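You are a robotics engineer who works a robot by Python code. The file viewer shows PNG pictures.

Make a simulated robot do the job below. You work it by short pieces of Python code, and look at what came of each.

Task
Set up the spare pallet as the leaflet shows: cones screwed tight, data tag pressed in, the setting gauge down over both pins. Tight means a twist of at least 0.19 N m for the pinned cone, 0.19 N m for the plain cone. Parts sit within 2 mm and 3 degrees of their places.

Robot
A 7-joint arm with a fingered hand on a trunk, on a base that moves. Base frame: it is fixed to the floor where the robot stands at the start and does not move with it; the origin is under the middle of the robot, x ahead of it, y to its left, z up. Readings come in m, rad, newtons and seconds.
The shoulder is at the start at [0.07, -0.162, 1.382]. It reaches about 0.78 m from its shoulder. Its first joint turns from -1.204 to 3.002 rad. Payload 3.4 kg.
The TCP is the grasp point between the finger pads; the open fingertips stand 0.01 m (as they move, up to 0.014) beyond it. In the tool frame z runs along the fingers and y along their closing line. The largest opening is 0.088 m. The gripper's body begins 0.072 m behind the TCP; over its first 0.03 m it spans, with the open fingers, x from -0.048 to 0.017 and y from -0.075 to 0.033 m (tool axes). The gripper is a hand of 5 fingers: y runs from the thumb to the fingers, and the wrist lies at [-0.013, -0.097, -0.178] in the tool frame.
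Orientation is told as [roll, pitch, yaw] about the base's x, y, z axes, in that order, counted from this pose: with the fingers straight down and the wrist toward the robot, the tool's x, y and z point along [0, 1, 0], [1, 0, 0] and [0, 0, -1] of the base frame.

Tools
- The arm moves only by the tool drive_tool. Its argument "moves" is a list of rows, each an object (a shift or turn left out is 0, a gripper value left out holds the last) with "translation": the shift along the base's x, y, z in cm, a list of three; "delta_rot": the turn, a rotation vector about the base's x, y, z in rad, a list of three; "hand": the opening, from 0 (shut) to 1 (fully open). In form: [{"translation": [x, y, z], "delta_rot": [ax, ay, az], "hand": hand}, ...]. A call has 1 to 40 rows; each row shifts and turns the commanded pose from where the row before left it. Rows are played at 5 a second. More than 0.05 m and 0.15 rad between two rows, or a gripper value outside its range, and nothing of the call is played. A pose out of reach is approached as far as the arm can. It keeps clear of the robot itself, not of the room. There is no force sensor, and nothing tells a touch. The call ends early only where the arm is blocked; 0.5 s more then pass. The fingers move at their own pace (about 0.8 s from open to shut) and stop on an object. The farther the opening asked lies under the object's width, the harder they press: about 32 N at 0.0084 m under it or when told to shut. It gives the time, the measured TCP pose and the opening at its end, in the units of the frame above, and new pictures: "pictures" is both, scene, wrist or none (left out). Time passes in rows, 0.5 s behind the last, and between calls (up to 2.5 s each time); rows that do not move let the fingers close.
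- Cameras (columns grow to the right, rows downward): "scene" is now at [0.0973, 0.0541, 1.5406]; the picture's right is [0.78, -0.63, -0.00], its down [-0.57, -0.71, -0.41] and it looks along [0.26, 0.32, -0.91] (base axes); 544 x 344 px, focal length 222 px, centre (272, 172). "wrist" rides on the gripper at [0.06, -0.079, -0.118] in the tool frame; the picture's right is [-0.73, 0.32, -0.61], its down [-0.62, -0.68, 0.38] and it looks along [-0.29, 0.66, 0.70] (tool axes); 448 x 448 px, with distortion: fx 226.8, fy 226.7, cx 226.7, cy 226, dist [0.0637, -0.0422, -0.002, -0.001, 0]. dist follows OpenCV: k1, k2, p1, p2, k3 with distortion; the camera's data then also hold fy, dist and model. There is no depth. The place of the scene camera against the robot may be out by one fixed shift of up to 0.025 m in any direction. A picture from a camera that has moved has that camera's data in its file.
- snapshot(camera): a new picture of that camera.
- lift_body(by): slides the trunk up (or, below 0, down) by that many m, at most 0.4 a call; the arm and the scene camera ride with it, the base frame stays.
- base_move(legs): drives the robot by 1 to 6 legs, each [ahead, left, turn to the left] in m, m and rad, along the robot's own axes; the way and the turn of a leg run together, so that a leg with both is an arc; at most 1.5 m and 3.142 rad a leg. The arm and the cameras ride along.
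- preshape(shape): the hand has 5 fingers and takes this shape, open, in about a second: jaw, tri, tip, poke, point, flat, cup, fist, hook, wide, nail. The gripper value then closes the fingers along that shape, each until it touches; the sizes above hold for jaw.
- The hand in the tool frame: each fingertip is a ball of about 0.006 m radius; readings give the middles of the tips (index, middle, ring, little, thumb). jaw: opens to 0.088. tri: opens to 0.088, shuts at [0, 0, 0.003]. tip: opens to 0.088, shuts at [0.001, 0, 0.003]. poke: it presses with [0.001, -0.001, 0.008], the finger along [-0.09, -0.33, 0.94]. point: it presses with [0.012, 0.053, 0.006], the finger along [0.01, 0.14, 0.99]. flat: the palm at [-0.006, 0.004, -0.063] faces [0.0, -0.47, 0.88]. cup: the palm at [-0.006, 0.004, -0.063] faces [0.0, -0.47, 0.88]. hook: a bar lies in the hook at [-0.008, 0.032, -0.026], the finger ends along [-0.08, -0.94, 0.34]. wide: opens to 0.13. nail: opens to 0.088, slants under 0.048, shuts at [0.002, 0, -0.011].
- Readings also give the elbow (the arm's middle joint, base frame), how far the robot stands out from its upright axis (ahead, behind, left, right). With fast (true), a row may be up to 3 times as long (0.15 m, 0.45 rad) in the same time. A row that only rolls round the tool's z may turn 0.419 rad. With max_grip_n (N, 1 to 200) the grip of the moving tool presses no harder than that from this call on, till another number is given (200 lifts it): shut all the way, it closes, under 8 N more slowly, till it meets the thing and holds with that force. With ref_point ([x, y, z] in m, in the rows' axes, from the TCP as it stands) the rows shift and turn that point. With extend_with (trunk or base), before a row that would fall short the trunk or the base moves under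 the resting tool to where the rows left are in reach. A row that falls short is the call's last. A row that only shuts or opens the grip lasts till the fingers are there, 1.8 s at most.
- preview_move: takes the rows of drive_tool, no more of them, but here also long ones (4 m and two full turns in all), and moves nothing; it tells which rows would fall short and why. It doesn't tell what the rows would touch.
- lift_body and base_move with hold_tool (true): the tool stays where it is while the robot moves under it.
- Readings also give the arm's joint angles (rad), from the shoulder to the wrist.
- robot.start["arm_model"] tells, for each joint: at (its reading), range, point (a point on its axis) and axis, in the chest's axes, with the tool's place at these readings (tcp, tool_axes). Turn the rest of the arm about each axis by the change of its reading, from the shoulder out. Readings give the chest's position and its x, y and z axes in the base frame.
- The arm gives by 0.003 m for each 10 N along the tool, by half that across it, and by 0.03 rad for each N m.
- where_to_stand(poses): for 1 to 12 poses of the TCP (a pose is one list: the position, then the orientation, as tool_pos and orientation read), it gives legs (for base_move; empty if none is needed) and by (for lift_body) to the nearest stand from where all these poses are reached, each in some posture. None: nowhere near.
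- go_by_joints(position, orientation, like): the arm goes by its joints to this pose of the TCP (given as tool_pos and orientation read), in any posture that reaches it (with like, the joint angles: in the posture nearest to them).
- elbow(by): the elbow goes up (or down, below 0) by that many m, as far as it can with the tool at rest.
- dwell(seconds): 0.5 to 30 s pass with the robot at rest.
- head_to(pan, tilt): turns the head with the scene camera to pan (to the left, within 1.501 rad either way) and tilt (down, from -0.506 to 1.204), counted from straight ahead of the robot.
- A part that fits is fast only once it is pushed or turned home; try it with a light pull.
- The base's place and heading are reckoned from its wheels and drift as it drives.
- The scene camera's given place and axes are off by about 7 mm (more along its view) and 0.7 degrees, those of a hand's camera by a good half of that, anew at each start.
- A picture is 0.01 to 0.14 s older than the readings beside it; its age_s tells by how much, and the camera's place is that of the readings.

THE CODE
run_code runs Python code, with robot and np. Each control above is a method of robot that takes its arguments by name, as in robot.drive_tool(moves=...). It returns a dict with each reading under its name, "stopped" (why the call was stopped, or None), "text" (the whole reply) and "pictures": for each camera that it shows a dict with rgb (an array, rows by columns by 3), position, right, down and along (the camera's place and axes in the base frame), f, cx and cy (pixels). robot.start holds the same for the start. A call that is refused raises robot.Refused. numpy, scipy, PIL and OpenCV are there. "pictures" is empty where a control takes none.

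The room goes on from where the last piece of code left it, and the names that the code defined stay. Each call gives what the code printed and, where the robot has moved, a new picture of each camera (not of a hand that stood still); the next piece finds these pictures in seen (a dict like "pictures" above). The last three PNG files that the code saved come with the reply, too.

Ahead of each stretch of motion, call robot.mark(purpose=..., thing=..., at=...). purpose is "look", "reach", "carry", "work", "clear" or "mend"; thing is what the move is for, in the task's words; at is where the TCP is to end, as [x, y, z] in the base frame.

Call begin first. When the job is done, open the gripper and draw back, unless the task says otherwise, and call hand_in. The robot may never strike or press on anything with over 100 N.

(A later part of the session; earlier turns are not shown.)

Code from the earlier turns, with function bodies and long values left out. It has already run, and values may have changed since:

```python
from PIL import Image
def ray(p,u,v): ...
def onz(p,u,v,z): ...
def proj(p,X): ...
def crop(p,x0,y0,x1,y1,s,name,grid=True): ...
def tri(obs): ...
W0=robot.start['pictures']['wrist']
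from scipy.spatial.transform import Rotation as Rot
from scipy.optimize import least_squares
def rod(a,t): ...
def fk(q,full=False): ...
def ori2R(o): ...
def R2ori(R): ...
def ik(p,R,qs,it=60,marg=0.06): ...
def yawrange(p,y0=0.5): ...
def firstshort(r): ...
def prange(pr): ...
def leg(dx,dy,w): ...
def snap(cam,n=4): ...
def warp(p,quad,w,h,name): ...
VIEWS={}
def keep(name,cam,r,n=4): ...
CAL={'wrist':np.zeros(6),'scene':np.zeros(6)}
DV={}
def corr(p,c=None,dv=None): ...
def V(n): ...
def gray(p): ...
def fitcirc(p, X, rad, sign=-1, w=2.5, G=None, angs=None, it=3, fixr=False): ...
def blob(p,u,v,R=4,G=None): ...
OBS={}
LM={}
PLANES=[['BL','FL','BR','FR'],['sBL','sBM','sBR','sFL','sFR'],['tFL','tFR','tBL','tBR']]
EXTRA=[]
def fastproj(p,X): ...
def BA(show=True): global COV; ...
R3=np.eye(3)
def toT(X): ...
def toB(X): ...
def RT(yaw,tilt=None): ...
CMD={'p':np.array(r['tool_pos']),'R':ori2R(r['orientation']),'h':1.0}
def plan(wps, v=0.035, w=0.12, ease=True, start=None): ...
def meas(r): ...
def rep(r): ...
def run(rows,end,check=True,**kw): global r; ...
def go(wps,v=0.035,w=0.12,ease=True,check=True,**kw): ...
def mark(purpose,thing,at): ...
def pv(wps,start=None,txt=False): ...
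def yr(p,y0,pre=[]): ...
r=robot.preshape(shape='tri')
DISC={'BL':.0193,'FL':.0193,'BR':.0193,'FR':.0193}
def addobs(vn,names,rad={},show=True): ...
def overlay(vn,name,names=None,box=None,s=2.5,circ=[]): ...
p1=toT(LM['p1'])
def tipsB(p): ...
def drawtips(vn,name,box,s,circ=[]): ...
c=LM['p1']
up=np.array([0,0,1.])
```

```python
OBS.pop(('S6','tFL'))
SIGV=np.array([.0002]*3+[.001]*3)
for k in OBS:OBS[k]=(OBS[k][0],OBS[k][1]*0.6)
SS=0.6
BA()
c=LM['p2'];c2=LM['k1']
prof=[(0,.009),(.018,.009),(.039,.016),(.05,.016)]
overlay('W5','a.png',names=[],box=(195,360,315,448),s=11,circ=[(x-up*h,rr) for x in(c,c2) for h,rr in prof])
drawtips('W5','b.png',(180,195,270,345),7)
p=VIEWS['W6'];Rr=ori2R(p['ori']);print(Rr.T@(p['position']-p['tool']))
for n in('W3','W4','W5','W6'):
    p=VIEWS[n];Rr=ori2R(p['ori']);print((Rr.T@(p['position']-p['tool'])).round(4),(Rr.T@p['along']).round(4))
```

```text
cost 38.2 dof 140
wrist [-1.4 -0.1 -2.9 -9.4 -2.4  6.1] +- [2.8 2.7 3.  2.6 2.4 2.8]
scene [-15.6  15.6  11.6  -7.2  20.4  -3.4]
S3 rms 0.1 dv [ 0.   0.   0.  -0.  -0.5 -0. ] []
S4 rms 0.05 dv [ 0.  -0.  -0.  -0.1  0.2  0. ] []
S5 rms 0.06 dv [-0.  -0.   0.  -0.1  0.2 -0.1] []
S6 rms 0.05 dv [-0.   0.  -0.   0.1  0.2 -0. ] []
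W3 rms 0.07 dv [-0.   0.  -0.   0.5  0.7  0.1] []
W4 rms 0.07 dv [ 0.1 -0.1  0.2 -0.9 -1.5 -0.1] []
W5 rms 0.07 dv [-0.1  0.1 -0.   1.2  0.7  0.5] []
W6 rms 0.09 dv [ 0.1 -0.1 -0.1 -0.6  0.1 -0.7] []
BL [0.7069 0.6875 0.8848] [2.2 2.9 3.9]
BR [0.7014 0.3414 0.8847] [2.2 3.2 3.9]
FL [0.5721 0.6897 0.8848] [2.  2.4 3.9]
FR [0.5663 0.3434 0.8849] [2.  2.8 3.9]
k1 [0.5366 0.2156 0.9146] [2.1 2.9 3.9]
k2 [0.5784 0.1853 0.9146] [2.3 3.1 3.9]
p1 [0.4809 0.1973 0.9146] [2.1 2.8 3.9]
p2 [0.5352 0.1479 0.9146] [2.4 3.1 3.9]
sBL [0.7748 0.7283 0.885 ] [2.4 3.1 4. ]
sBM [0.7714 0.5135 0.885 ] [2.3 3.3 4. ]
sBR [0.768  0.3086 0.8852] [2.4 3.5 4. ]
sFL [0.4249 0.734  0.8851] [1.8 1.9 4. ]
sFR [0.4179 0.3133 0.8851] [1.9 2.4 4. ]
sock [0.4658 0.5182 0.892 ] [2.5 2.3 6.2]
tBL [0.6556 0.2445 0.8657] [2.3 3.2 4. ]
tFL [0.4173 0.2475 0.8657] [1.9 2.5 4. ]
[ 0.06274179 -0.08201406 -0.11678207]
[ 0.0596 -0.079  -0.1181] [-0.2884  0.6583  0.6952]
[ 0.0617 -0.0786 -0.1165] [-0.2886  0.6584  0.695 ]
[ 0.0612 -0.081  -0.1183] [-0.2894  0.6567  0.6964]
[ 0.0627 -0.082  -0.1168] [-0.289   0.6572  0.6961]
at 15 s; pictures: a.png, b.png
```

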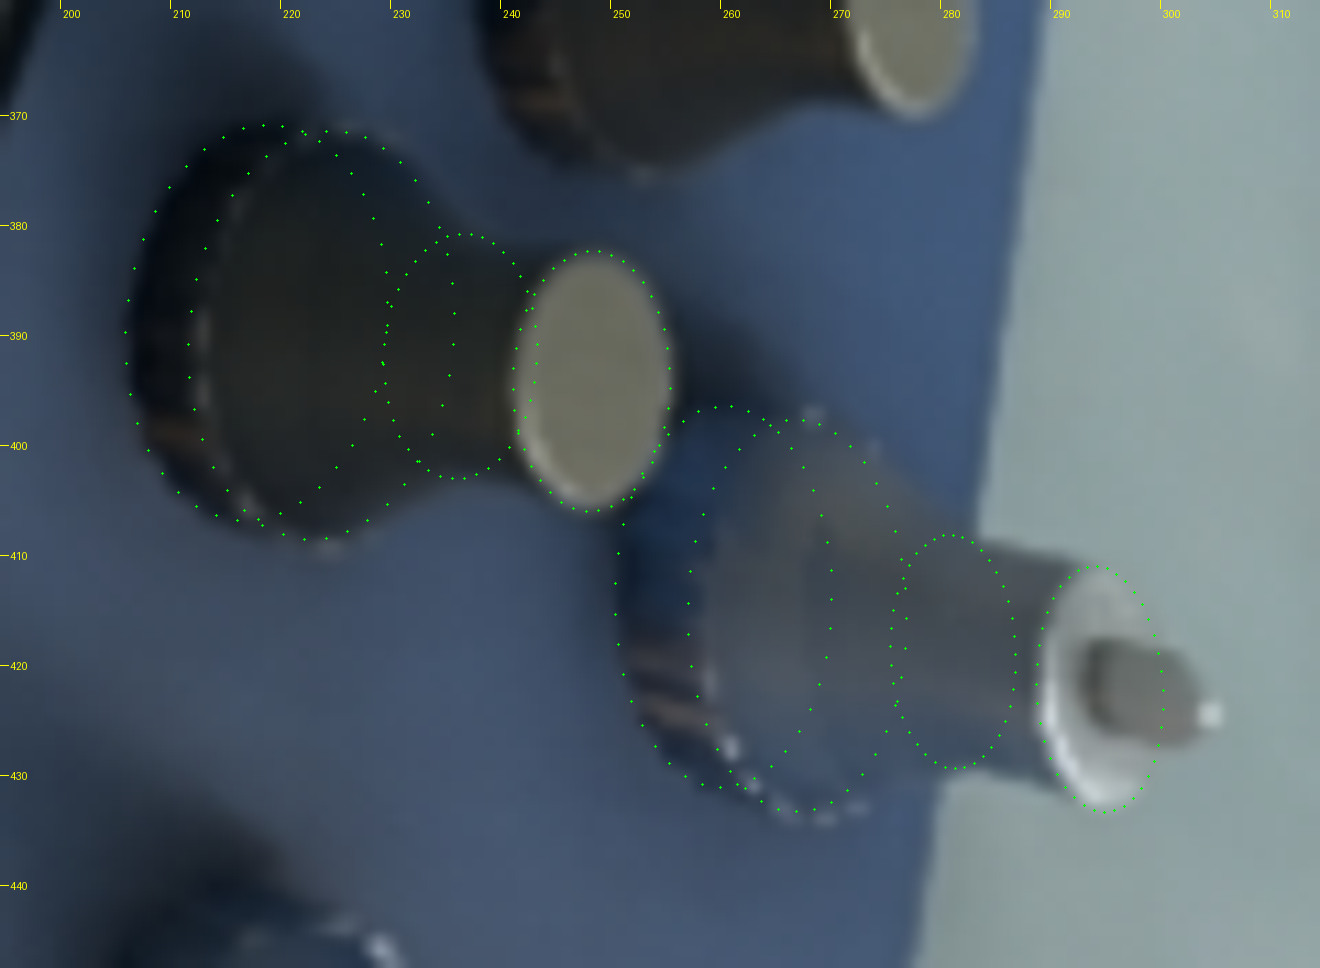

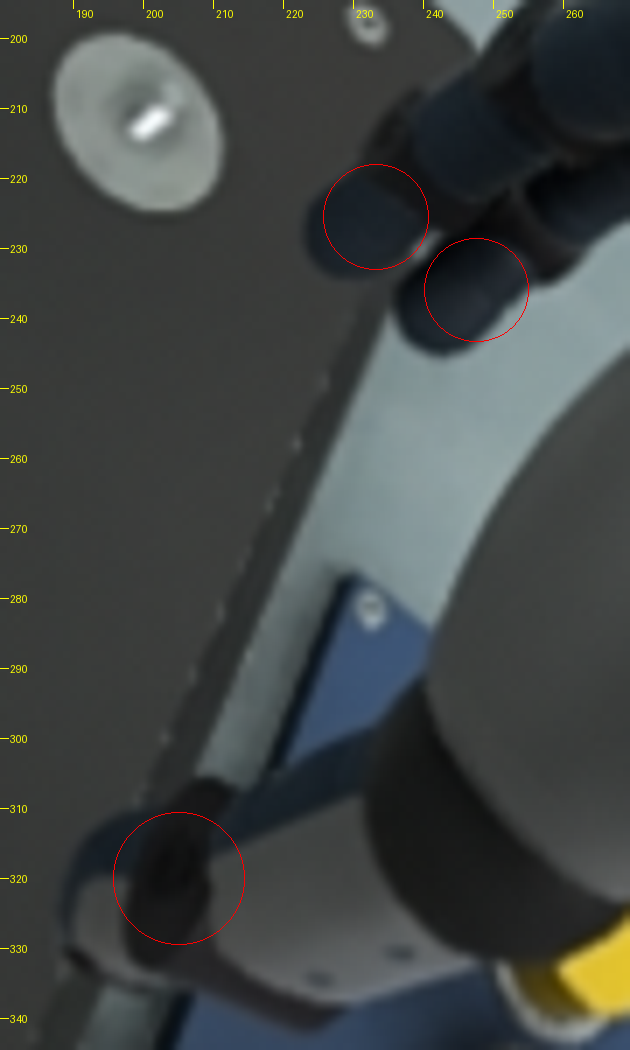

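```python
def camR(p):
    R=np.array([p['right'],p['down'],p['along']],float).T;U,_,Vt=np.linalg.svd(R);return U@Vt
Rr=ori2R(robot.start['orientation']);print(Rr.T@(W0['position']-np.array(robot.start['tool_pos'])),Rr.T@camR(W0))
print(r['tool_pos'],r['orientation'],r['pictures'].keys())
print('W6',VIEWS['W6']['position'],VIEWS['W6']['along'])
print('seen',seen['wrist']['position'],seen['wrist']['along'])
q=robot.snapshot(camera='wrist');print({k:v for k,v in q.items() if k!='pictures'},q['pictures']['wrist']['position'],q['pictures']['wrist']['along'])
r2=robot.dwell(seconds=0.5);print(r2['text'])
q=robot.snapshot(camera='wrist')['pictures']['wrist'];print(q['position'],q['along'])
Rr=ori2R(r2['orientation']);print(Rr.T@(q['position']-np.array(r2['tool_pos'])),Rr.T@camR(q))
```

```text
[ 0.05923408 -0.0795     -0.11698177] [[-0.7251518  -0.62418694 -0.29076714]
 [ 0.32405888 -0.68192933  0.655712  ]
 [-0.60756951  0.38126506  0.6967756 ]]
[0.3797, 0.3584, 0.9565] [0.0, -0.001, 0.219] dict_keys([])
W6 [0.2859 0.4018 1.0732] [ 0.705  -0.1392 -0.6954]
seen [0.2859 0.4018 1.0732] [ 0.705  -0.1392 -0.6954]
{'stopped': None, 'text': 'taken', 'taken': ''} [0.2859 0.4018 1.0732] [ 0.705  -0.1392 -0.6954]
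time_s: 15.3
tool_pos: [0.3796, 0.3585, 0.9564]
orientation: [-0.002, -0.001, 0.219]
finger_gap: 0.0437
shape: tri
fingertips: [[0.0077, 0.0281, 0.0033], [-0.0075, 0.0284, 0.003], [-0.0213, -0.0059, -0.0472], [-0.03, -0.0068, -0.0518], [-0.0003, -0.0286, 0.0022]]
joint angles: [1.356, 2.187, -1.888, 2.316, -2.463, 0.707, -2.047]
elbow: [0.1196, 0.1647, 1.2501]
trunk travel left (down, up): [-0.714, 0.226]
robot x, y, heading: [-0.1062, 0.5345, 0.746]
stands out: [0.287, 0.261, 0.261, 0.514]
chest position: [-0.1062, 0.5343, 1.2272]
chest axes: [[0.7355, 0.6775, 0.0008], [-0.6775, 0.7355, 0.0024], [0.0011, -0.0023, 1.0]]
head pan, tilt: [-0.419, 0.749]
[0.2859 0.4019 1.0731] [ 0.7048 -0.1394 -0.6956]
[ 0.06248637 -0.08191645 -0.11690718] [[-0.72712585 -0.62326866 -0.28779189]
 [ 0.32363026 -0.68091443  0.65697716]
 [-0.60543493  0.38456691  0.69681909]]
at 15 s; pictures: scene, wrist
```

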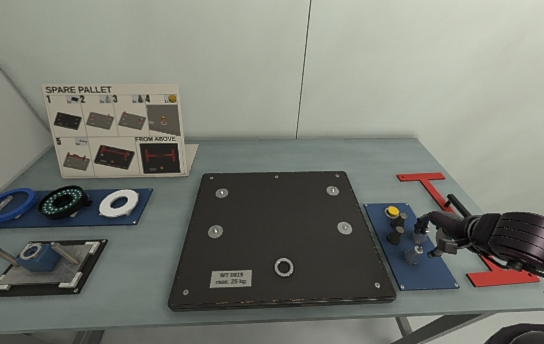

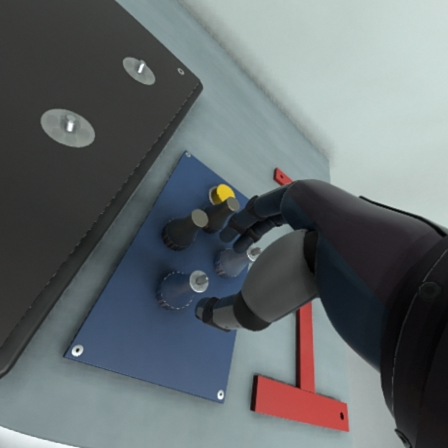

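```python
Ms=[ori2R(VIEWS[n]['ori']).T@camR(VIEWS[n]) for n in('W3','W4','W5','W6')]+[ori2R(robot.start['orientation']).T@camR(W0)]
MC=Rot.from_matrix(np.array(Ms)).mean().as_matrix();TC=np.array([0.06,-0.079,-0.118]);print(MC.round(4))
def true(p):
    R=camR(p)@MC.T;return np.array(p['position'])-R@TC,R
def tipsB(p):
    x,R=true(p);return x+p['tips']@R.T
def tT(p):
    x,R=true(p);return toT(x),R2ori(R3@R)
def off(p):
    x,R=true(p);return toT(x-CMD['p'])
for n in('W3','W4','W5','W6'):print(n,*[a.round(4) for a in tT(VIEWS[n])])
o=off(VIEWS['W6']);print(o)
tg=toT(LM['p1'])+[0,0,-0.007]
mark('reach','pinned cone',tg)
go([(tg-o,-0.15,0.42)],v=0.015)
keep('W7','wrist',r);print(*[a.round(4) for a in tT(VIEWS['W7'])],off(VIEWS['W7']).round(4),r['fingertips'])
c=LM['p1']
drawtips('W7','a.png',(165,205,285,335),8,circ=[(c-up*h,rr) for h,rr in prof])
```

```text
[[-0.7264 -0.6234 -0.2893]
 [ 0.3227 -0.681   0.6573]
 [-0.6067  0.3841  0.6959]]
W3 [0.6377 0.5504 1.1979] [0.0008 0.0016 0.3737]
W4 [0.6374 0.551  1.0474] [0.0019 0.0009 0.3723]
W5 [0.5785 0.3308 0.9986] [ 0.0049 -0.0032 -0.0008]
W6 [0.4808 0.2007 0.9553] [-0.0004 -0.0006 -0.1489]
[-0.00266413  0.0027723   0.00026861]
t 16.7 p [0.483  0.1954 0.9055] o [-0.002 -0.001 -0.15 ] err mm [-0.6  0.8 -1.8] mrad [-2. -1.  0.] gap 0.037 stop None
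[0.4827 0.1958 0.9038] [-0.001   0.0005 -0.1484] [-0.0009  0.0013 -0.0035] [[0.0076, 0.0238, 0.0027], [-0.007, 0.0232, 0.0031], [-0.0213, -0.0059, -0.0472], [-0.0315, -0.0064, -0.0507], [0.0002, -0.0251, 0.0027]]
at 17 s; pictures: scene, wrist, a.png
```

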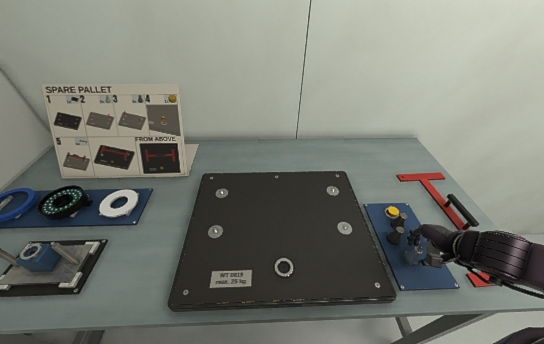

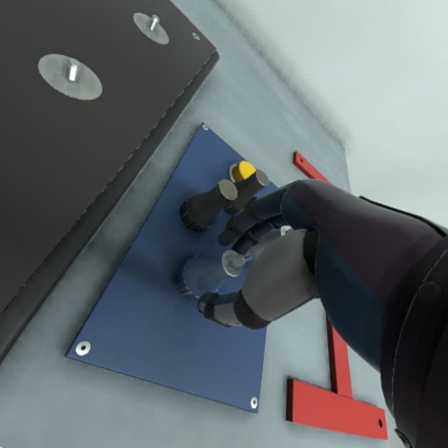

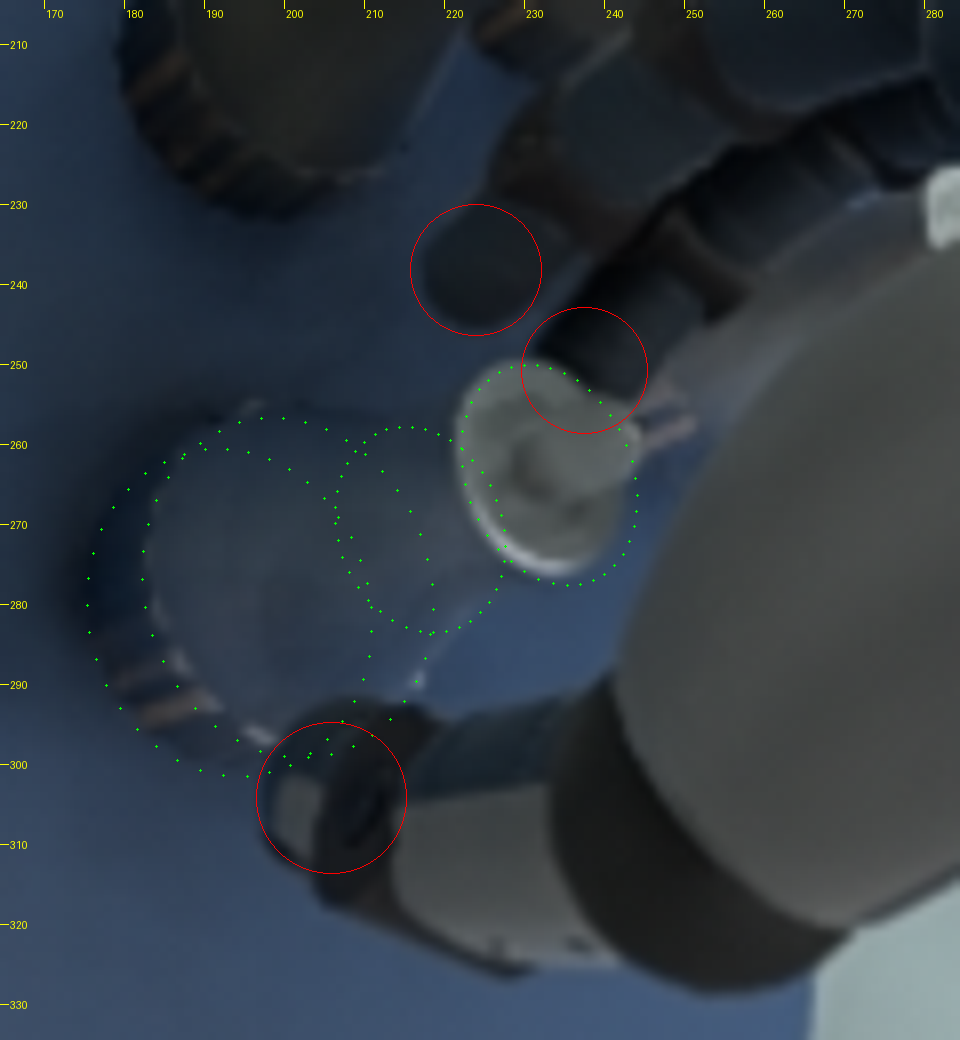

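```python
addobs('W7',['BR','FR','sBR','tFL','k1','k2'])
p=V('W7');f=fitcirc(p,LM['p1'],0.009,w=3,fixr=True);print(f);OBS['W7','p1']=(f['uv'],0.4)
for k in list(OBS):
    if k[0]=='W7':OBS[k]=(OBS[k][0],OBS[k][1]*0.6)
# fingertip constraint on the hand camera's mount
TIPOBS=[('W7',0,(224.3,238.2),0.6),('W7',4,(206,304),1.0)]
import inspect
def BA(show=True):
    global COV
    names=sorted({k for v,k in OBS});vs=sorted({v for v,k in OBS})
    x0=np.r_[CAL['wrist'],CAL['scene'],np.concatenate([DV.get(v,np.zeros(6)) for v in vs]),np.concatenate([LM[k] for k in names])]
    by={v:[k for vv,k in OBS if vv==v] for v in vs};ix={k:i for i,k in enumerate(names)};n0=12+6*len(vs)
    UV={v:np.array([OBS[v,k][0] for k in by[v]]) for v in vs};SG={v:np.array([OBS[v,k][1] for k in by[v]])[:,None] for v in vs}
    slim={v:{k:x for k,x in VIEWS[v].items() if k not in('rgb','f32')} for v in VIEWS}
    TB=[tipsB(VIEWS[v])[i] for v,i,_,_ in TIPOBS];cache={}
    def res(x,det=False):
        L=x[n0:].reshape(-1,3);out=[x[:3]/0.003,x[3:6]/0.006,x[6:9]/0.015,x[9:12]/0.012];D={}
        for i,v in enumerate(vs):
            dv=x[12+6*i:18+6*i];c=x[:6] if VIEWS[v]['cam']=='wrist' else x[6:12];key=(v,c.tobytes(),dv.tobytes())
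            if key not in cache:cache[key]=corr(slim[v],c,dv)
            e=fastproj(cache[key],L[[ix[k] for k in by[v]]])-UV[v];D[v]=e;e=e/SG[v]
            out+=[(np.sign(e)*np.sqrt(2*4*(np.sqrt(1+e*e/4)-1))).ravel(),dv/(SIGV*VIEWS[v].get('sig',1))]
        for pl in PLANES:
            z=np.array([L[ix[k],2] for k in pl if k in ix])
            if len(z):out.append((z-z.mean())/0.0002)
        out.append(np.array([(L[ix['BL'],2]-L[ix['sBL'],2])/0.001]))
        for (v,i,uv,s),X in zip(TIPOBS,TB):out.append((fastproj(corr(slim[v],x[:6]),X)-uv)/s)
        for f in EXTRA:out.append(np.atleast_1d(f({k:L[ix[k]] for k in names})))
        out.append((L[:,2]-0.9)/0.2)
        return D if det else np.concatenate(out)
    so=least_squares(res,x0,x_scale=1e-3,method='lm');x=so.x
    COV=np.linalg.inv(so.jac.T@so.jac);sd=np.sqrt(np.diag(COV))
    CAL['wrist']=x[:6];CAL['scene']=x[6:12]
    for i,v in enumerate(vs):DV[v]=x[12+6*i:18+6*i]
    for k in names:LM[k]=x[n0+3*ix[k]:n0+3*ix[k]+3]
    print('cost',round(2*so.cost,1),'dof',len(so.fun)-len(x),'wrist',(x[:6]*1e3).round(1),'+-',(sd[:6]*1e3).round(1))
    if show:
        D=res(x,True)
        for v in vs:
            bad=[(k,e.round(1).tolist()) for k,e in zip(by[v],D[v]) if np.abs(e).max()>0.6]
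            if v[0]=='W' or bad:print(v,'rms',np.sqrt((D[v]**2).mean()).round(2),'dv',(DV[v]*1e3).round(1),bad)
        for k in names:
            if k[0] not in 'st' or k in('sock','tag'):print(k,toT(LM[k]).round(4),(sd[n0+3*ix[k]:n0+3*ix[k]+3]*1e3).round(1))
BA()
x,R=true(VIEWS['W7']);print('cone top in tool',(R.T@(LM['p1']-x)).round(4))
```

```text
W7 BR [151.1  25.8] -> [151.34  28.09] r 0.0188 0.12 67
W7 FR [69.9 73.9] -> [71.52 76.35] r 0.0187 0.11 72
W7 sBR [195.7  33.7] -> [199.29  32.02]
W7 tFL [ 80.2 351.6] -> [ 82.48 348.48]
W7 k1 [229.2 188.6] -> [228.02 189.01] r 0.0088 0.13 72
W7 k2 [263.8 176.6] -> [262.23 177.89] r 0.0083 0.2 46
{'X': array([0.37750216, 0.35810795, 0.91459854]), 'r': 0.009, 'uv': array([232.77829711, 262.70815376]), 'rms': 0.141489437297861, 'n': 54}
cost 237.3 dof 158 wrist [ 0.5 -1.1 -0.9 -6.4 -3.4  4.4] +- [0.5 0.4 1.6 1.1 2.  1.1]
W3 rms 0.07 dv [-0.1  0.   0.1  0.2  0.6 -0.2] []
W4 rms 0.1 dv [ 0.1 -0.1  0.1 -1.1 -1.4 -0.2] []
W5 rms 0.19 dv [-0.   0.2 -0.2  2.1  0.6  0.6] []
W6 rms 0.37 dv [ 0.5 -0.1 -0.5 -1.9 -0.3 -0.7] [('tFL', [0.1, -1.2])]
W7 rms 1.21 dv [-0.4 -0.1  0.6  1.1  0.4  0.3] [('sBR', [-3.5, 2.7])]
BL [0.7107 0.6885 0.8832] [1.3 0.6 1.6]
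BR [0.7061 0.3407 0.8831] [1.3 0.5 1.6]
FL [0.5751 0.6903 0.8831] [1.2 0.5 1.6]
FR [0.5701 0.3423 0.8832] [1.1 0.5 1.6]
k1 [0.5406 0.2138 0.9128] [1.2 0.6 1.5]
k2 [0.5826 0.1835 0.9126] [1.3 0.6 1.5]
p1 [0.485  0.1951 0.9127] [1.2 0.6 1.5]
p2 [0.5395 0.1452 0.9127] [1.3 1.  1.5]
sock [0.469  0.5175 0.8895] [2.1 0.6 5.1]
cone top in tool [-0.0004  0.0024 -0.0089]
at 17 s; pictures: none, as the robot has not moved
```

```python
OBS.pop(('W7','sBR'))
SIGV=np.array([.0012]*3+[.002]*3)
for v in VIEWS:
    if v[0]=='S':VIEWS[v]['sig']=1
BA()
def est(vn):
    x,R=true(VIEWS[vn]);dv=DV[vn];cp=np.array(VIEWS[vn]['position'])+dv[:3];R=Rot.from_rotvec(dv[3:]).as_matrix()@R
    return cp-R@TC,R
cm={'W5':[0.58,0.33,1.0],'W6':[0.4834,0.1979,0.955],'W7':toT(CMD['p'])}
for n in('W5','W6','W7'):
    c=np.array(cm[n]);print(n,'est-cmd',((toT(est(n)[0])-c)*1e3).round(1),'cam-cmd',((tT(VIEWS[n])[0]-c)*1e3).round(1),'read-cmd',((toT(VIEWS[n]['tool'])-c)*1e3).round(1))
x,R=est('W7');print('cone top in tool',(R.T@(LM['p1']-x)).round(4))
for vn in('W3','W4','W5','W6','W7'):
    print(vn,[round(fitcirc(V(vn),LM[k],0.019)['r'],5) for k in('BR','FR','BL') if (vn,k) in OBS])
```

```text
cost 31.7 dof 156 wrist [ 0.5 -0.8 -0.8 -4.5 -3.8  4.1] +- [0.6 0.5 1.8 2.2 2.8 2.4]
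W3 rms 0.06 dv [-0.7 -0.2  0.6  0.1  0.5 -0.6] []
W4 rms 0.04 dv [-0.1 -0.4  0.5 -1.  -0.6  0.2] []
W5 rms 0.09 dv [ 0.1  0.4 -0.9  1.6 -0.1  0.6] []
W6 rms 0.11 dv [ 1.3 -0.  -1.1 -0.2  0.9 -0.5] []
W7 rms 0.12 dv [-0.6  0.2  1.  -0.  -0.3 -0.2] []
BL [0.7103 0.6888 0.8835] [1.9 1.4 2. ]
BR [0.706  0.3411 0.8834] [1.8 0.9 2. ]
FL [0.5746 0.6904 0.8834] [1.7 1.2 2. ]
FR [0.5702 0.3424 0.8834] [1.5 0.8 2. ]
k1 [0.5411 0.214  0.9128] [1.6 1.  1.9]
k2 [0.5831 0.1835 0.9126] [1.7 1.  2. ]
p1 [0.4854 0.195  0.9127] [1.5 1.  2. ]
p2 [0.54   0.146  0.9127] [1.8 1.4 2. ]
sock [0.4687 0.5174 0.8902] [2.3 1.  5.3]
W5 est-cmd [-1.2  1.4 -2.3] cam-cmd [-1.5  0.8 -1.4] read-cmd [ 0.6 -0.4 -1.7]
W6 est-cmd [-1.5  2.2 -0.9] cam-cmd [-2.6  2.8  0.3] read-cmd [-0.1 -0.4  1.5]
W7 est-cmd [-1.4  1.6 -2.5] cam-cmd [-0.9  1.3 -3.5] read-cmd [-0.6  0.8 -1.8]
cone top in tool [-0.0006  0.0033 -0.0079]
W3 [np.float64(0.01933), np.float64(0.01928)]
W4 [np.float64(0.01928), np.float64(0.01916)]
W5 [np.float64(0.01912), np.float64(0.01912)]
W6 [np.float64(0.01913), np.float64(0.01918)]
W7 [np.float64(0.01923), np.float64(0.01911)]
at 17 s; pictures: none, as the robot has not moved
```

```python
OFF=np.array([-1.4,1.7,-1.9])*1e-3
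CMD['p']=CMD['p']+toB(OFF)
for n in('W5','W6','W7'):VIEWS[n]['cmd']=toB(np.array(cm[n])+OFF)
def keep(name,cam,r,n=4):
    p=snap(cam,n);p['cam']=cam
    p['tool']=np.array(r['tool_pos']);p['ori']=np.array(r['orientation']);p['q']=np.array(r['joint angles']);p['tips']=np.array(r['fingertips']);p['cmd']=CMD['p'].copy();p['cmdR']=CMD['R'].copy();p['gap']=r['finger_gap']
    VIEWS[name]=p;return p
def hold(h,n=1,**kw):
    return run([{'hand':h}]*n,{'h':h},check=False,**kw)
tg=toT(LM['p1'])+[-0.0005,0,-0.007]
print(toT(CMD['p']),tg)
rows,end=plan([(tg,-0.15,0.33)])
run(rows+[{'hand':0.33},{'hand':0.0}],{**end,'h':0.0},max_grip_n=7)
keep('W8','wrist',r);print(r['fingertips'])
c=LM['p1']
drawtips('W8','a.png',(165,205,285,335),8,circ=[(c-up*h,rr) for h,rr in prof])
```

```text
[0.482166   0.19624777 0.90542993] [0.48487039 0.19503061 0.90573554]
t 18.4 p [0.4854 0.1924 0.9063] o [-0.002 -0.001 -0.15 ] err mm [ 0.6 -2.6  0.6] mrad [-2. -1.  0.] gap 0.011 stop None
[[0.0078, 0.0092, 0.0023], [-0.0069, 0.0048, 0.0045], [-0.0209, -0.0058, -0.0466], [-0.0312, -0.0068, -0.0518], [0.0002, -0.0181, 0.0023]]
at 18 s; pictures: scene, wrist, a.png
```

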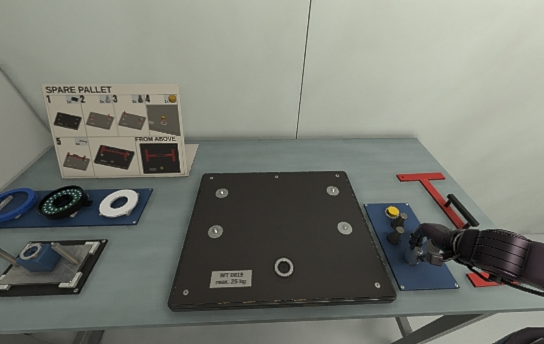

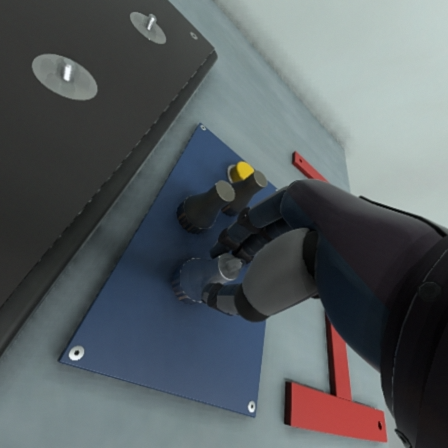

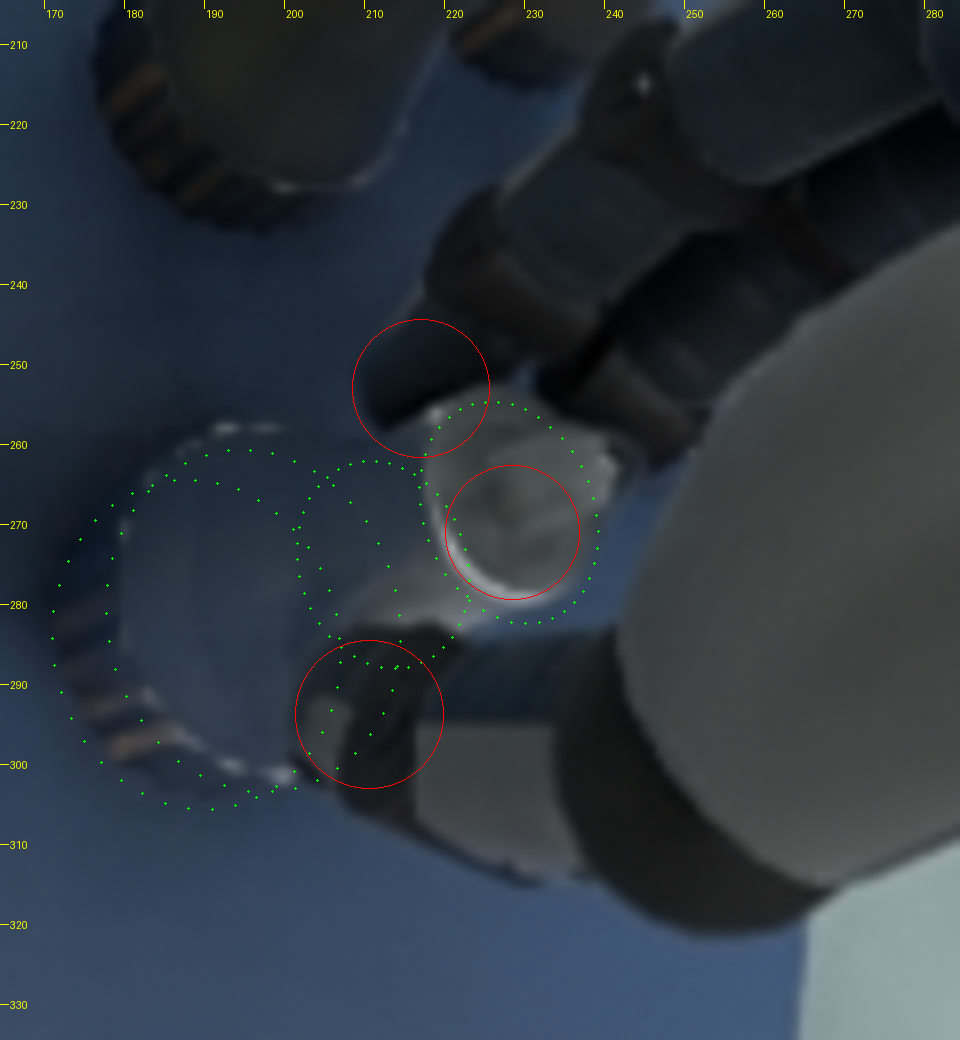

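```python
for v in('W3','W4'):VIEWS[v]['tips']=np.array(robot.start['fingertips'])
def drawtips(vn,name,box,s,circ=[],ids=(0,1,4),gam=0.6):
    from PIL import ImageDraw
    p0=VIEWS[vn];p=V(vn);p['rgb']=(255*(p0['f32']/255)**gam).clip(0,255).astype(np.uint8)
    overlay(p,name,names=[],box=box,s=s,circ=circ)
    im=Image.open(name);d=ImageDraw.Draw(im);pc=corr(p0)
    for X in tipsB(p0)[list(ids)]:
        uv=proj(pc,X)[0];rr=0.006*p['f']/np.linalg.norm(X-pc['position'])*s;x,y=(uv[0]-box[0]+.5)*s,(uv[1]-box[1]+.5)*s
        d.ellipse([x-rr,y-rr,x+rr,y+rr],outline=(255,0,0));d.point([x,y],fill=(255,0,0))
    im.save(name);return im
a=drawtips('W3','a.png',(220,190,300,255),8,ids=(0,1,2,3,4));b=drawtips('W3','a.png',(165,305,245,370),8)
c_=drawtips('W5','a.png',(210,195,290,260),8);d_=drawtips('W5','a.png',(170,290,250,355),8)
def sheet(ims,cols,name):
    w,h=ims[0].size;S=Image.new('RGB',(w*cols,h*((len(ims)+cols-1)//cols)))
    for i,m in enumerate(ims):S.paste(m,((i%cols)*w,(i//cols)*h))
    S.save(name)
sheet([a,b,c_,d_],2,'a.png')
drawtips('W8','b.png',(165,205,285,335),8)
```

```text
at 18 s; pictures: a.png, b.png
```

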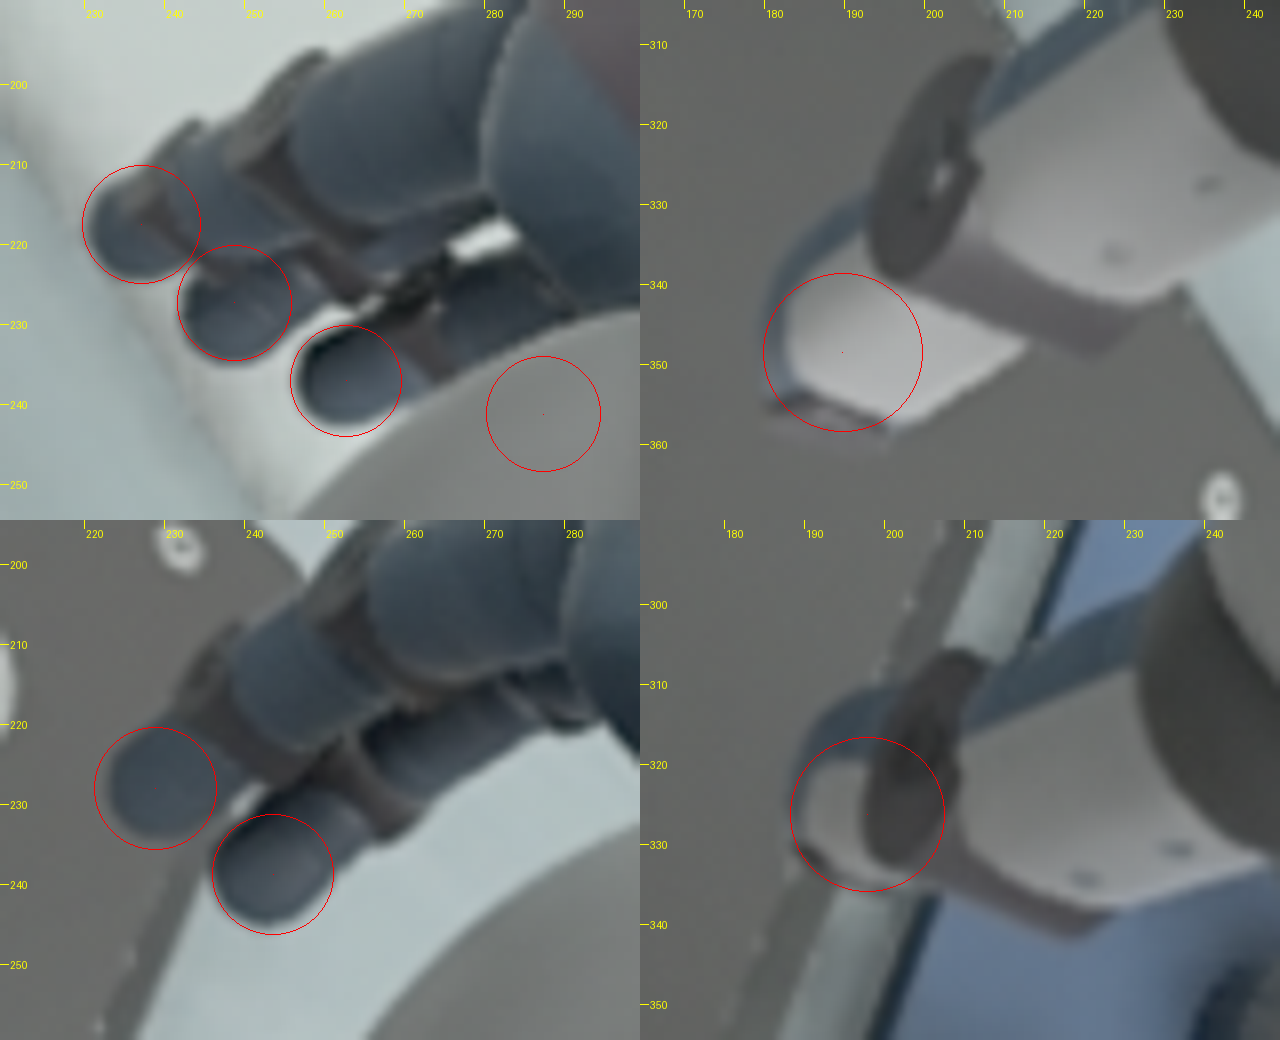

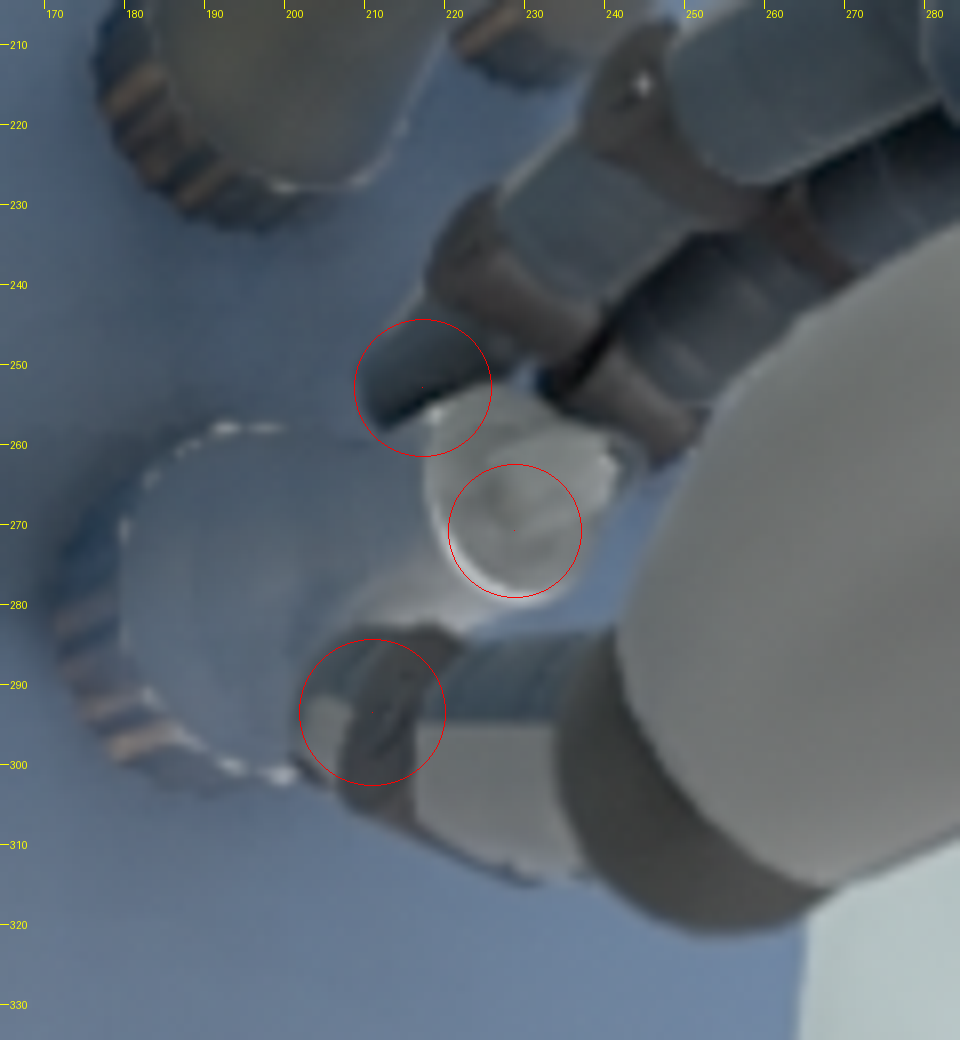

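```python
TIPOBS[:]=[('W7',0,(224.3,238.2),0.6),('W7',4,(206,304),1.5),('W3',0,(236.9,217.8),0.5),('W3',1,(248.9,227.8),0.5),('W3',2,(262.6,236.5),0.5),('W5',0,(229.2,228.),0.5),('W5',1,(242.8,238.4),0.5),('W3',4,(189.8,348),2.0)]
def usecmd(vn,wt=0.75):
    p=VIEWS[vn]
    if 'raw' not in p:p['raw']=np.array(p['position'])
    R=camR(p)@MC.T;p['position']=(1-wt)*p['raw']+wt*(p['cmd']+R@TC);p['sig']=np.array([.5,.5,.5,1,1,1])
for n in('W5','W6','W7','W8'):usecmd(n);DV[n]=np.zeros(6)
def BAx(show=True):
    BA(show)
src=None
addobs('W8',['BR','FR','tFL','k1'])
for k in list(OBS):
    if k[0]=='W8':OBS[k]=(OBS[k][0],OBS[k][1]*0.6)
BA()
p=V('W8');A=np.radians(np.arange(0,360,5.))
f=fitcirc(p,LM['p1'],0.009,w=3,fixr=True);print(toT(f['X']-LM['p1'])*1e3,f['rms'],f['n'])
x,R=est('W8');print('cone top in tool',(R.T@(f['X']-x)).round(4))
c=LM['p1']
drawtips('W8','a.png',(165,225,255,315),11,circ=[(c-up*h,rr) for h,rr in prof])
keep('S8','scene',r);crop(VIEWS['S8'],385,210,455,280,13,'b.png')
```

```text
W8 BR [148.6  28.4] -> [148.35  27.52] r 0.0193 0.12 68
W8 FR [66.5 77.4] -> [66.12 76.33] r 0.0191 0.11 72
W8 tFL [ 76.  354.5] -> [ 75.91 353.51]
W8 k1 [225.3 191.5] -> [225.23 190.27] r 0.0092 0.13 72
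cost 36.6 dof 176 wrist [ 0.7 -0.7 -1.7 -4.4 -4.1  4.2] +- [0.5 0.4 1.2 1.8 2.6 2. ]
W3 rms 0.06 dv [-0.7 -0.2  0.5  0.1  0.5 -0.5] []
W4 rms 0.04 dv [-0.2 -0.4  0.6 -1.  -0.7  0.3] []
W5 rms 0.09 dv [ 0.2 -0.1 -0.3  1.2 -0.1  0.5] []
W6 rms 0.12 dv [ 0.3  0.4  0.3  0.5  0.6 -0.1] []
W7 rms 0.13 dv [-0.1  0.2 -0.1 -0.4 -0.4  0. ] []
W8 rms 0.07 dv [-0.1 -0.3 -0.2  0.1  0.4 -0.5] []
BL [0.7094 0.6889 0.8845] [1.5 1.2 1.2]
BR [0.7052 0.3415 0.8844] [1.4 0.5 1.2]
FL [0.5739 0.6904 0.8845] [1.3 1.1 1.2]
FR [0.5695 0.3428 0.8845] [1.1 0.4 1.2]
k1 [0.5403 0.2146 0.9139] [1.1 0.5 1.1]
k2 [0.5823 0.1842 0.9138] [1.3 0.6 1.2]
p1 [0.4847 0.1957 0.9139] [1.1 0.6 1.2]
p2 [0.5393 0.1467 0.9139] [1.3 1.  1.2]
sock [0.468  0.5175 0.8912] [2.2 0.8 5.1]
[-0.55819125  0.35210516  0.        ] 0.12577275026955867 52
cone top in tool [ 0.0013 -0.0012 -0.0085]
at 18 s; pictures: a.png, b.png
```

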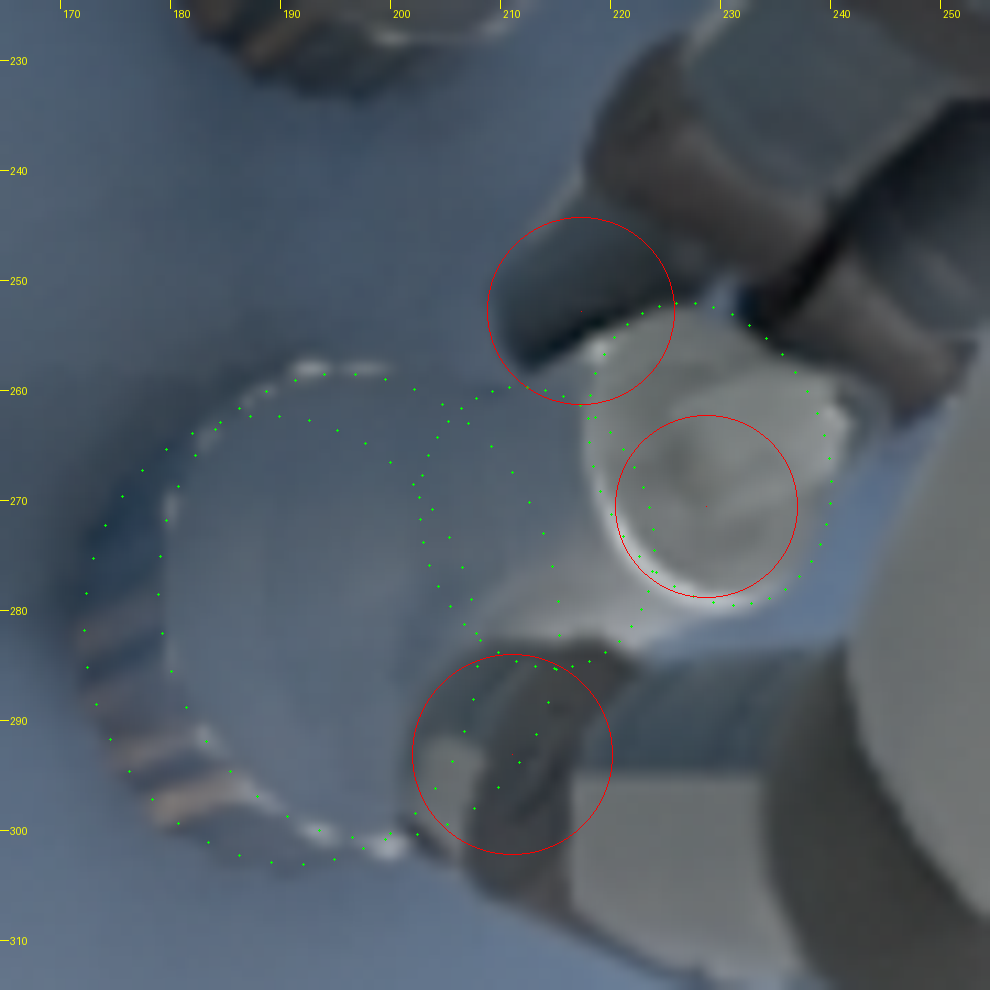

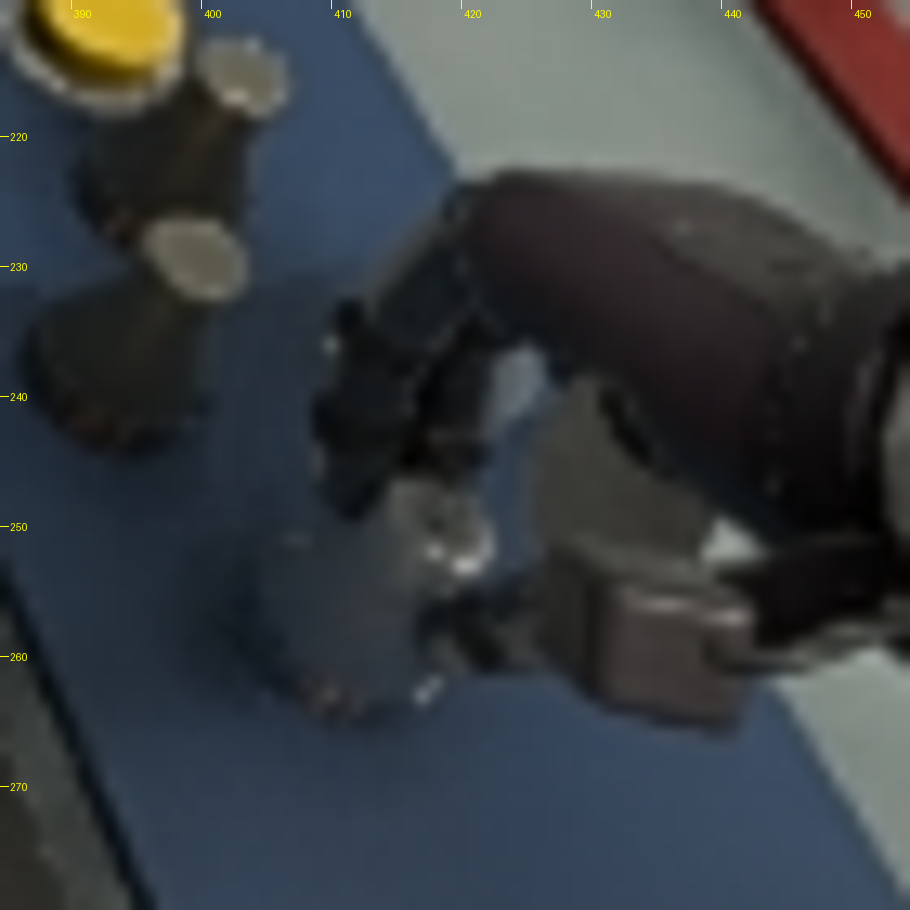

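```python
FL=toT(LM['FL']);c0=toT(CMD['p'])
wps=[(c0+[0,0,0.035],-0.15,None),(c0+[0.015,0.02,0.07],-0.1,None),([0.58,0.35,0.985],0.15,None),([0.585,0.56,0.985],0.75,None)]
print(pv([(w[0],w[1]) for w in wps]+[([FL[0],FL[1],0.96],1.25),([FL[0],FL[1],0.935],1.25),([FL[0],FL[1],0.925],-1.2)],txt=True))
mark('carry','pinned cone to the front-left stud',[FL[0],FL[1],0.935])
rows,end=plan(wps,v=0.03)
run([{'hand':0.0},{'translation':[0,0,0]}]+rows,end,max_grip_n=12)
keep('W9','wrist',r);usecmd('W9');print(r['fingertips']);overlay('W9','a.png',names=['FL','BL','sBL','sBM','sFL','BR'])
```

```text
(None, 'every row is in reach\nfingertips at the last pose, as now bent (base frame): [[0.299, 0.849, 0.923], [0.285, 0.842, 0.922], [0.267, 0.841, 0.972], [0.259, 0.835, 0.978], [0.274, 0.865, 0.923]]')
t 23.3 p [0.5852 0.5578 0.9867] o [ 0.004 -0.001  0.75 ] err mm [ 0.2 -2.2  1.7] mrad [4. 2. 0.] gap 0.0 stop None
[[0.0068, 0.0017, 0.0036], [-0.0085, -0.0012, 0.0023], [-0.021, -0.0042, -0.0551], [-0.0309, -0.0041, -0.0585], [-0.0003, -0.0026, 0.001]]
at 23 s; pictures: scene, wrist, a.png
```

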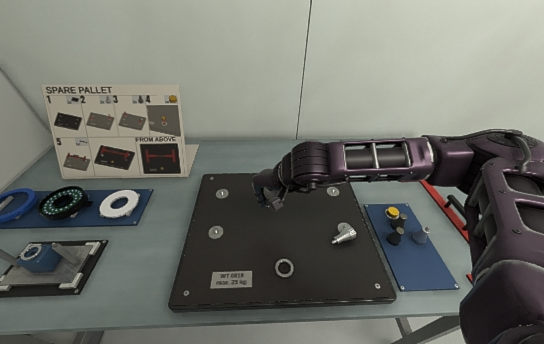

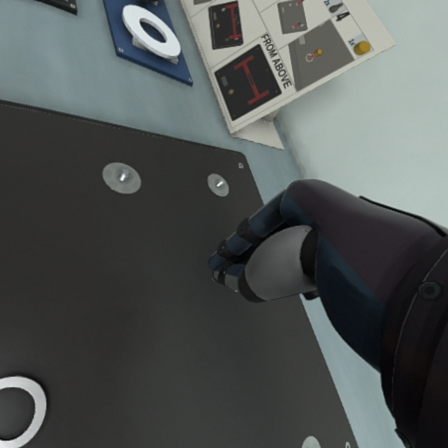

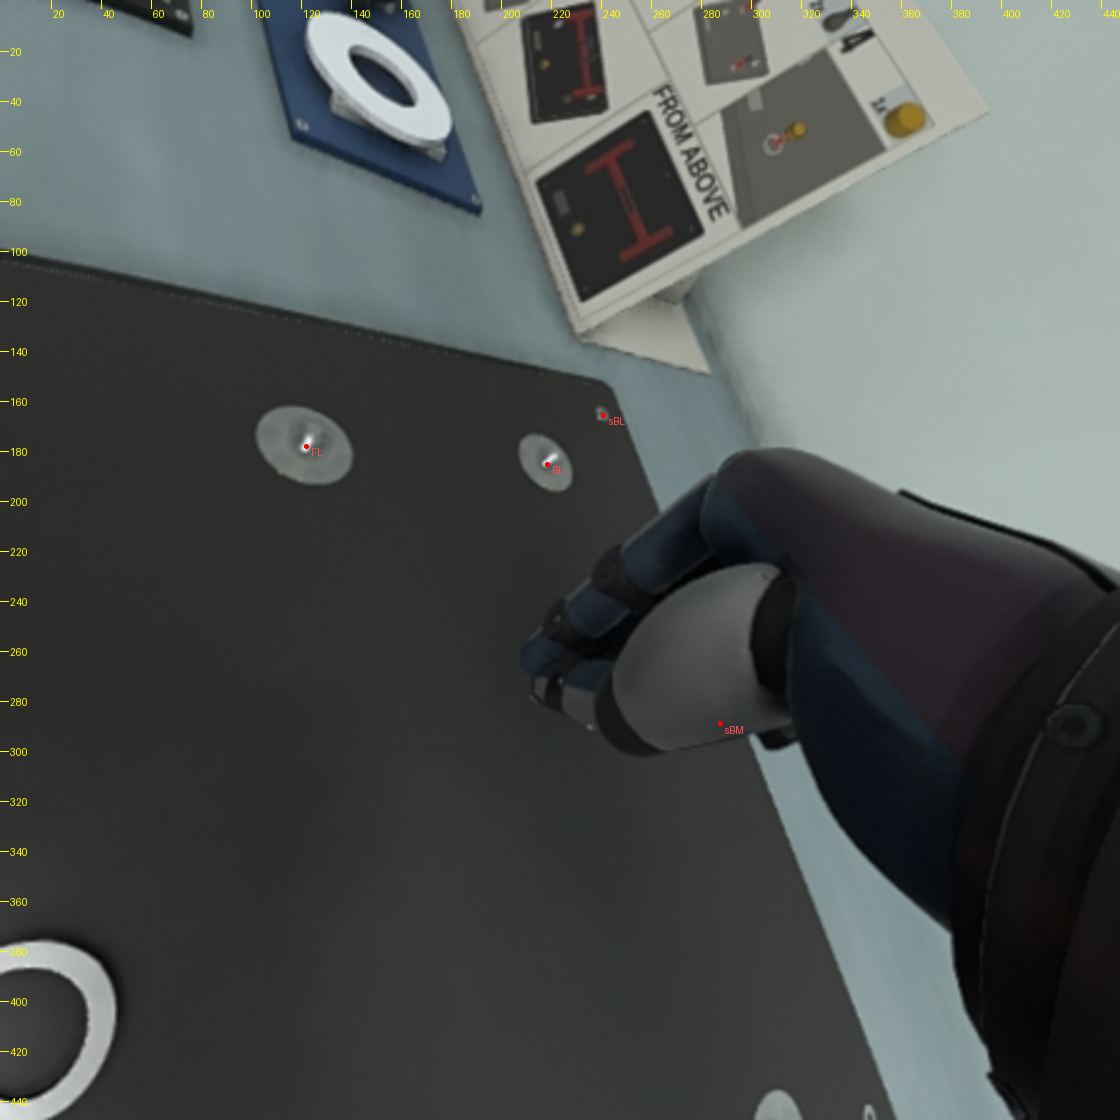

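```python
keep('S9','scene',r);crop(VIEWS['S9'],315,205,375,260,16,'a.png')
addobs('W9',['FL','BL','sBL'])
addobs('S9',['BL','FL','sBL','sFL','sFR'],show=False)
for k in list(OBS):
    if k[0]=='W9':OBS[k]=(OBS[k][0],OBS[k][1]*0.6)
BA()
x,R=est('W8');print('cone top in tool',(R.T@(LM['p1']-x)).round(4))
crop(VIEWS['W9'],0,350,100,448,8,'b.png')
```

```text
W9 FL [121.9 178. ] -> [122.26 177.53] r 0.0191 0.1 72
W9 BL [218.4 185.1] -> [218.08 184.53] r 0.0192 0.11 72
W9 sBL [241.  165.5] -> [240.35 165.17]
cost 43.2 dof 192 wrist [ 0.3 -1.  -2.3 -5.4 -2.1  5.1] +- [0.4 0.3 1.1 1.6 2.3 1.7]
W3 rms 0.08 dv [-0.5  0.3  0.4  0.4  0.4  0.1] []
W4 rms 0.02 dv [ 0.2  0.2  0.4 -0.8 -0.7  0.7] []
W5 rms 0.09 dv [ 0.3  0.  -0.4  1.5  0.   0.9] []
W6 rms 0.12 dv [ 0.2  0.4  0.3  0.5  0.9 -0. ] []
W7 rms 0.12 dv [-0.1  0.2 -0.1 -0.5 -0.2  0.1] []
W8 rms 0.07 dv [-0.1 -0.3 -0.3 -0.   0.6 -0.4] []
W9 rms 0.09 dv [-0.2 -0.5  0.3  0.3 -0.5 -1.8] []
BL [0.7101 0.6893 0.8845] [1.3 1.1 1.2]
BR [0.7055 0.3415 0.8844] [1.3 0.5 1.2]
FL [0.5746 0.691  0.8844] [1.1 0.9 1.2]
FR [0.5696 0.343  0.8844] [1.  0.4 1.2]
k1 [0.5401 0.2148 0.9141] [1.1 0.5 1.1]
k2 [0.5821 0.1843 0.9139] [1.2 0.6 1.1]
p1 [0.4844 0.196  0.914 ] [1.  0.6 1.1]
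p2 [0.5389 0.1468 0.914 ] [1.3 0.9 1.1]
sock [0.4683 0.5181 0.8912] [2.1 0.7 5.1]
cone top in tool [ 0.0013 -0.0009 -0.0088]
at 23 s; pictures: a.png, b.png
```

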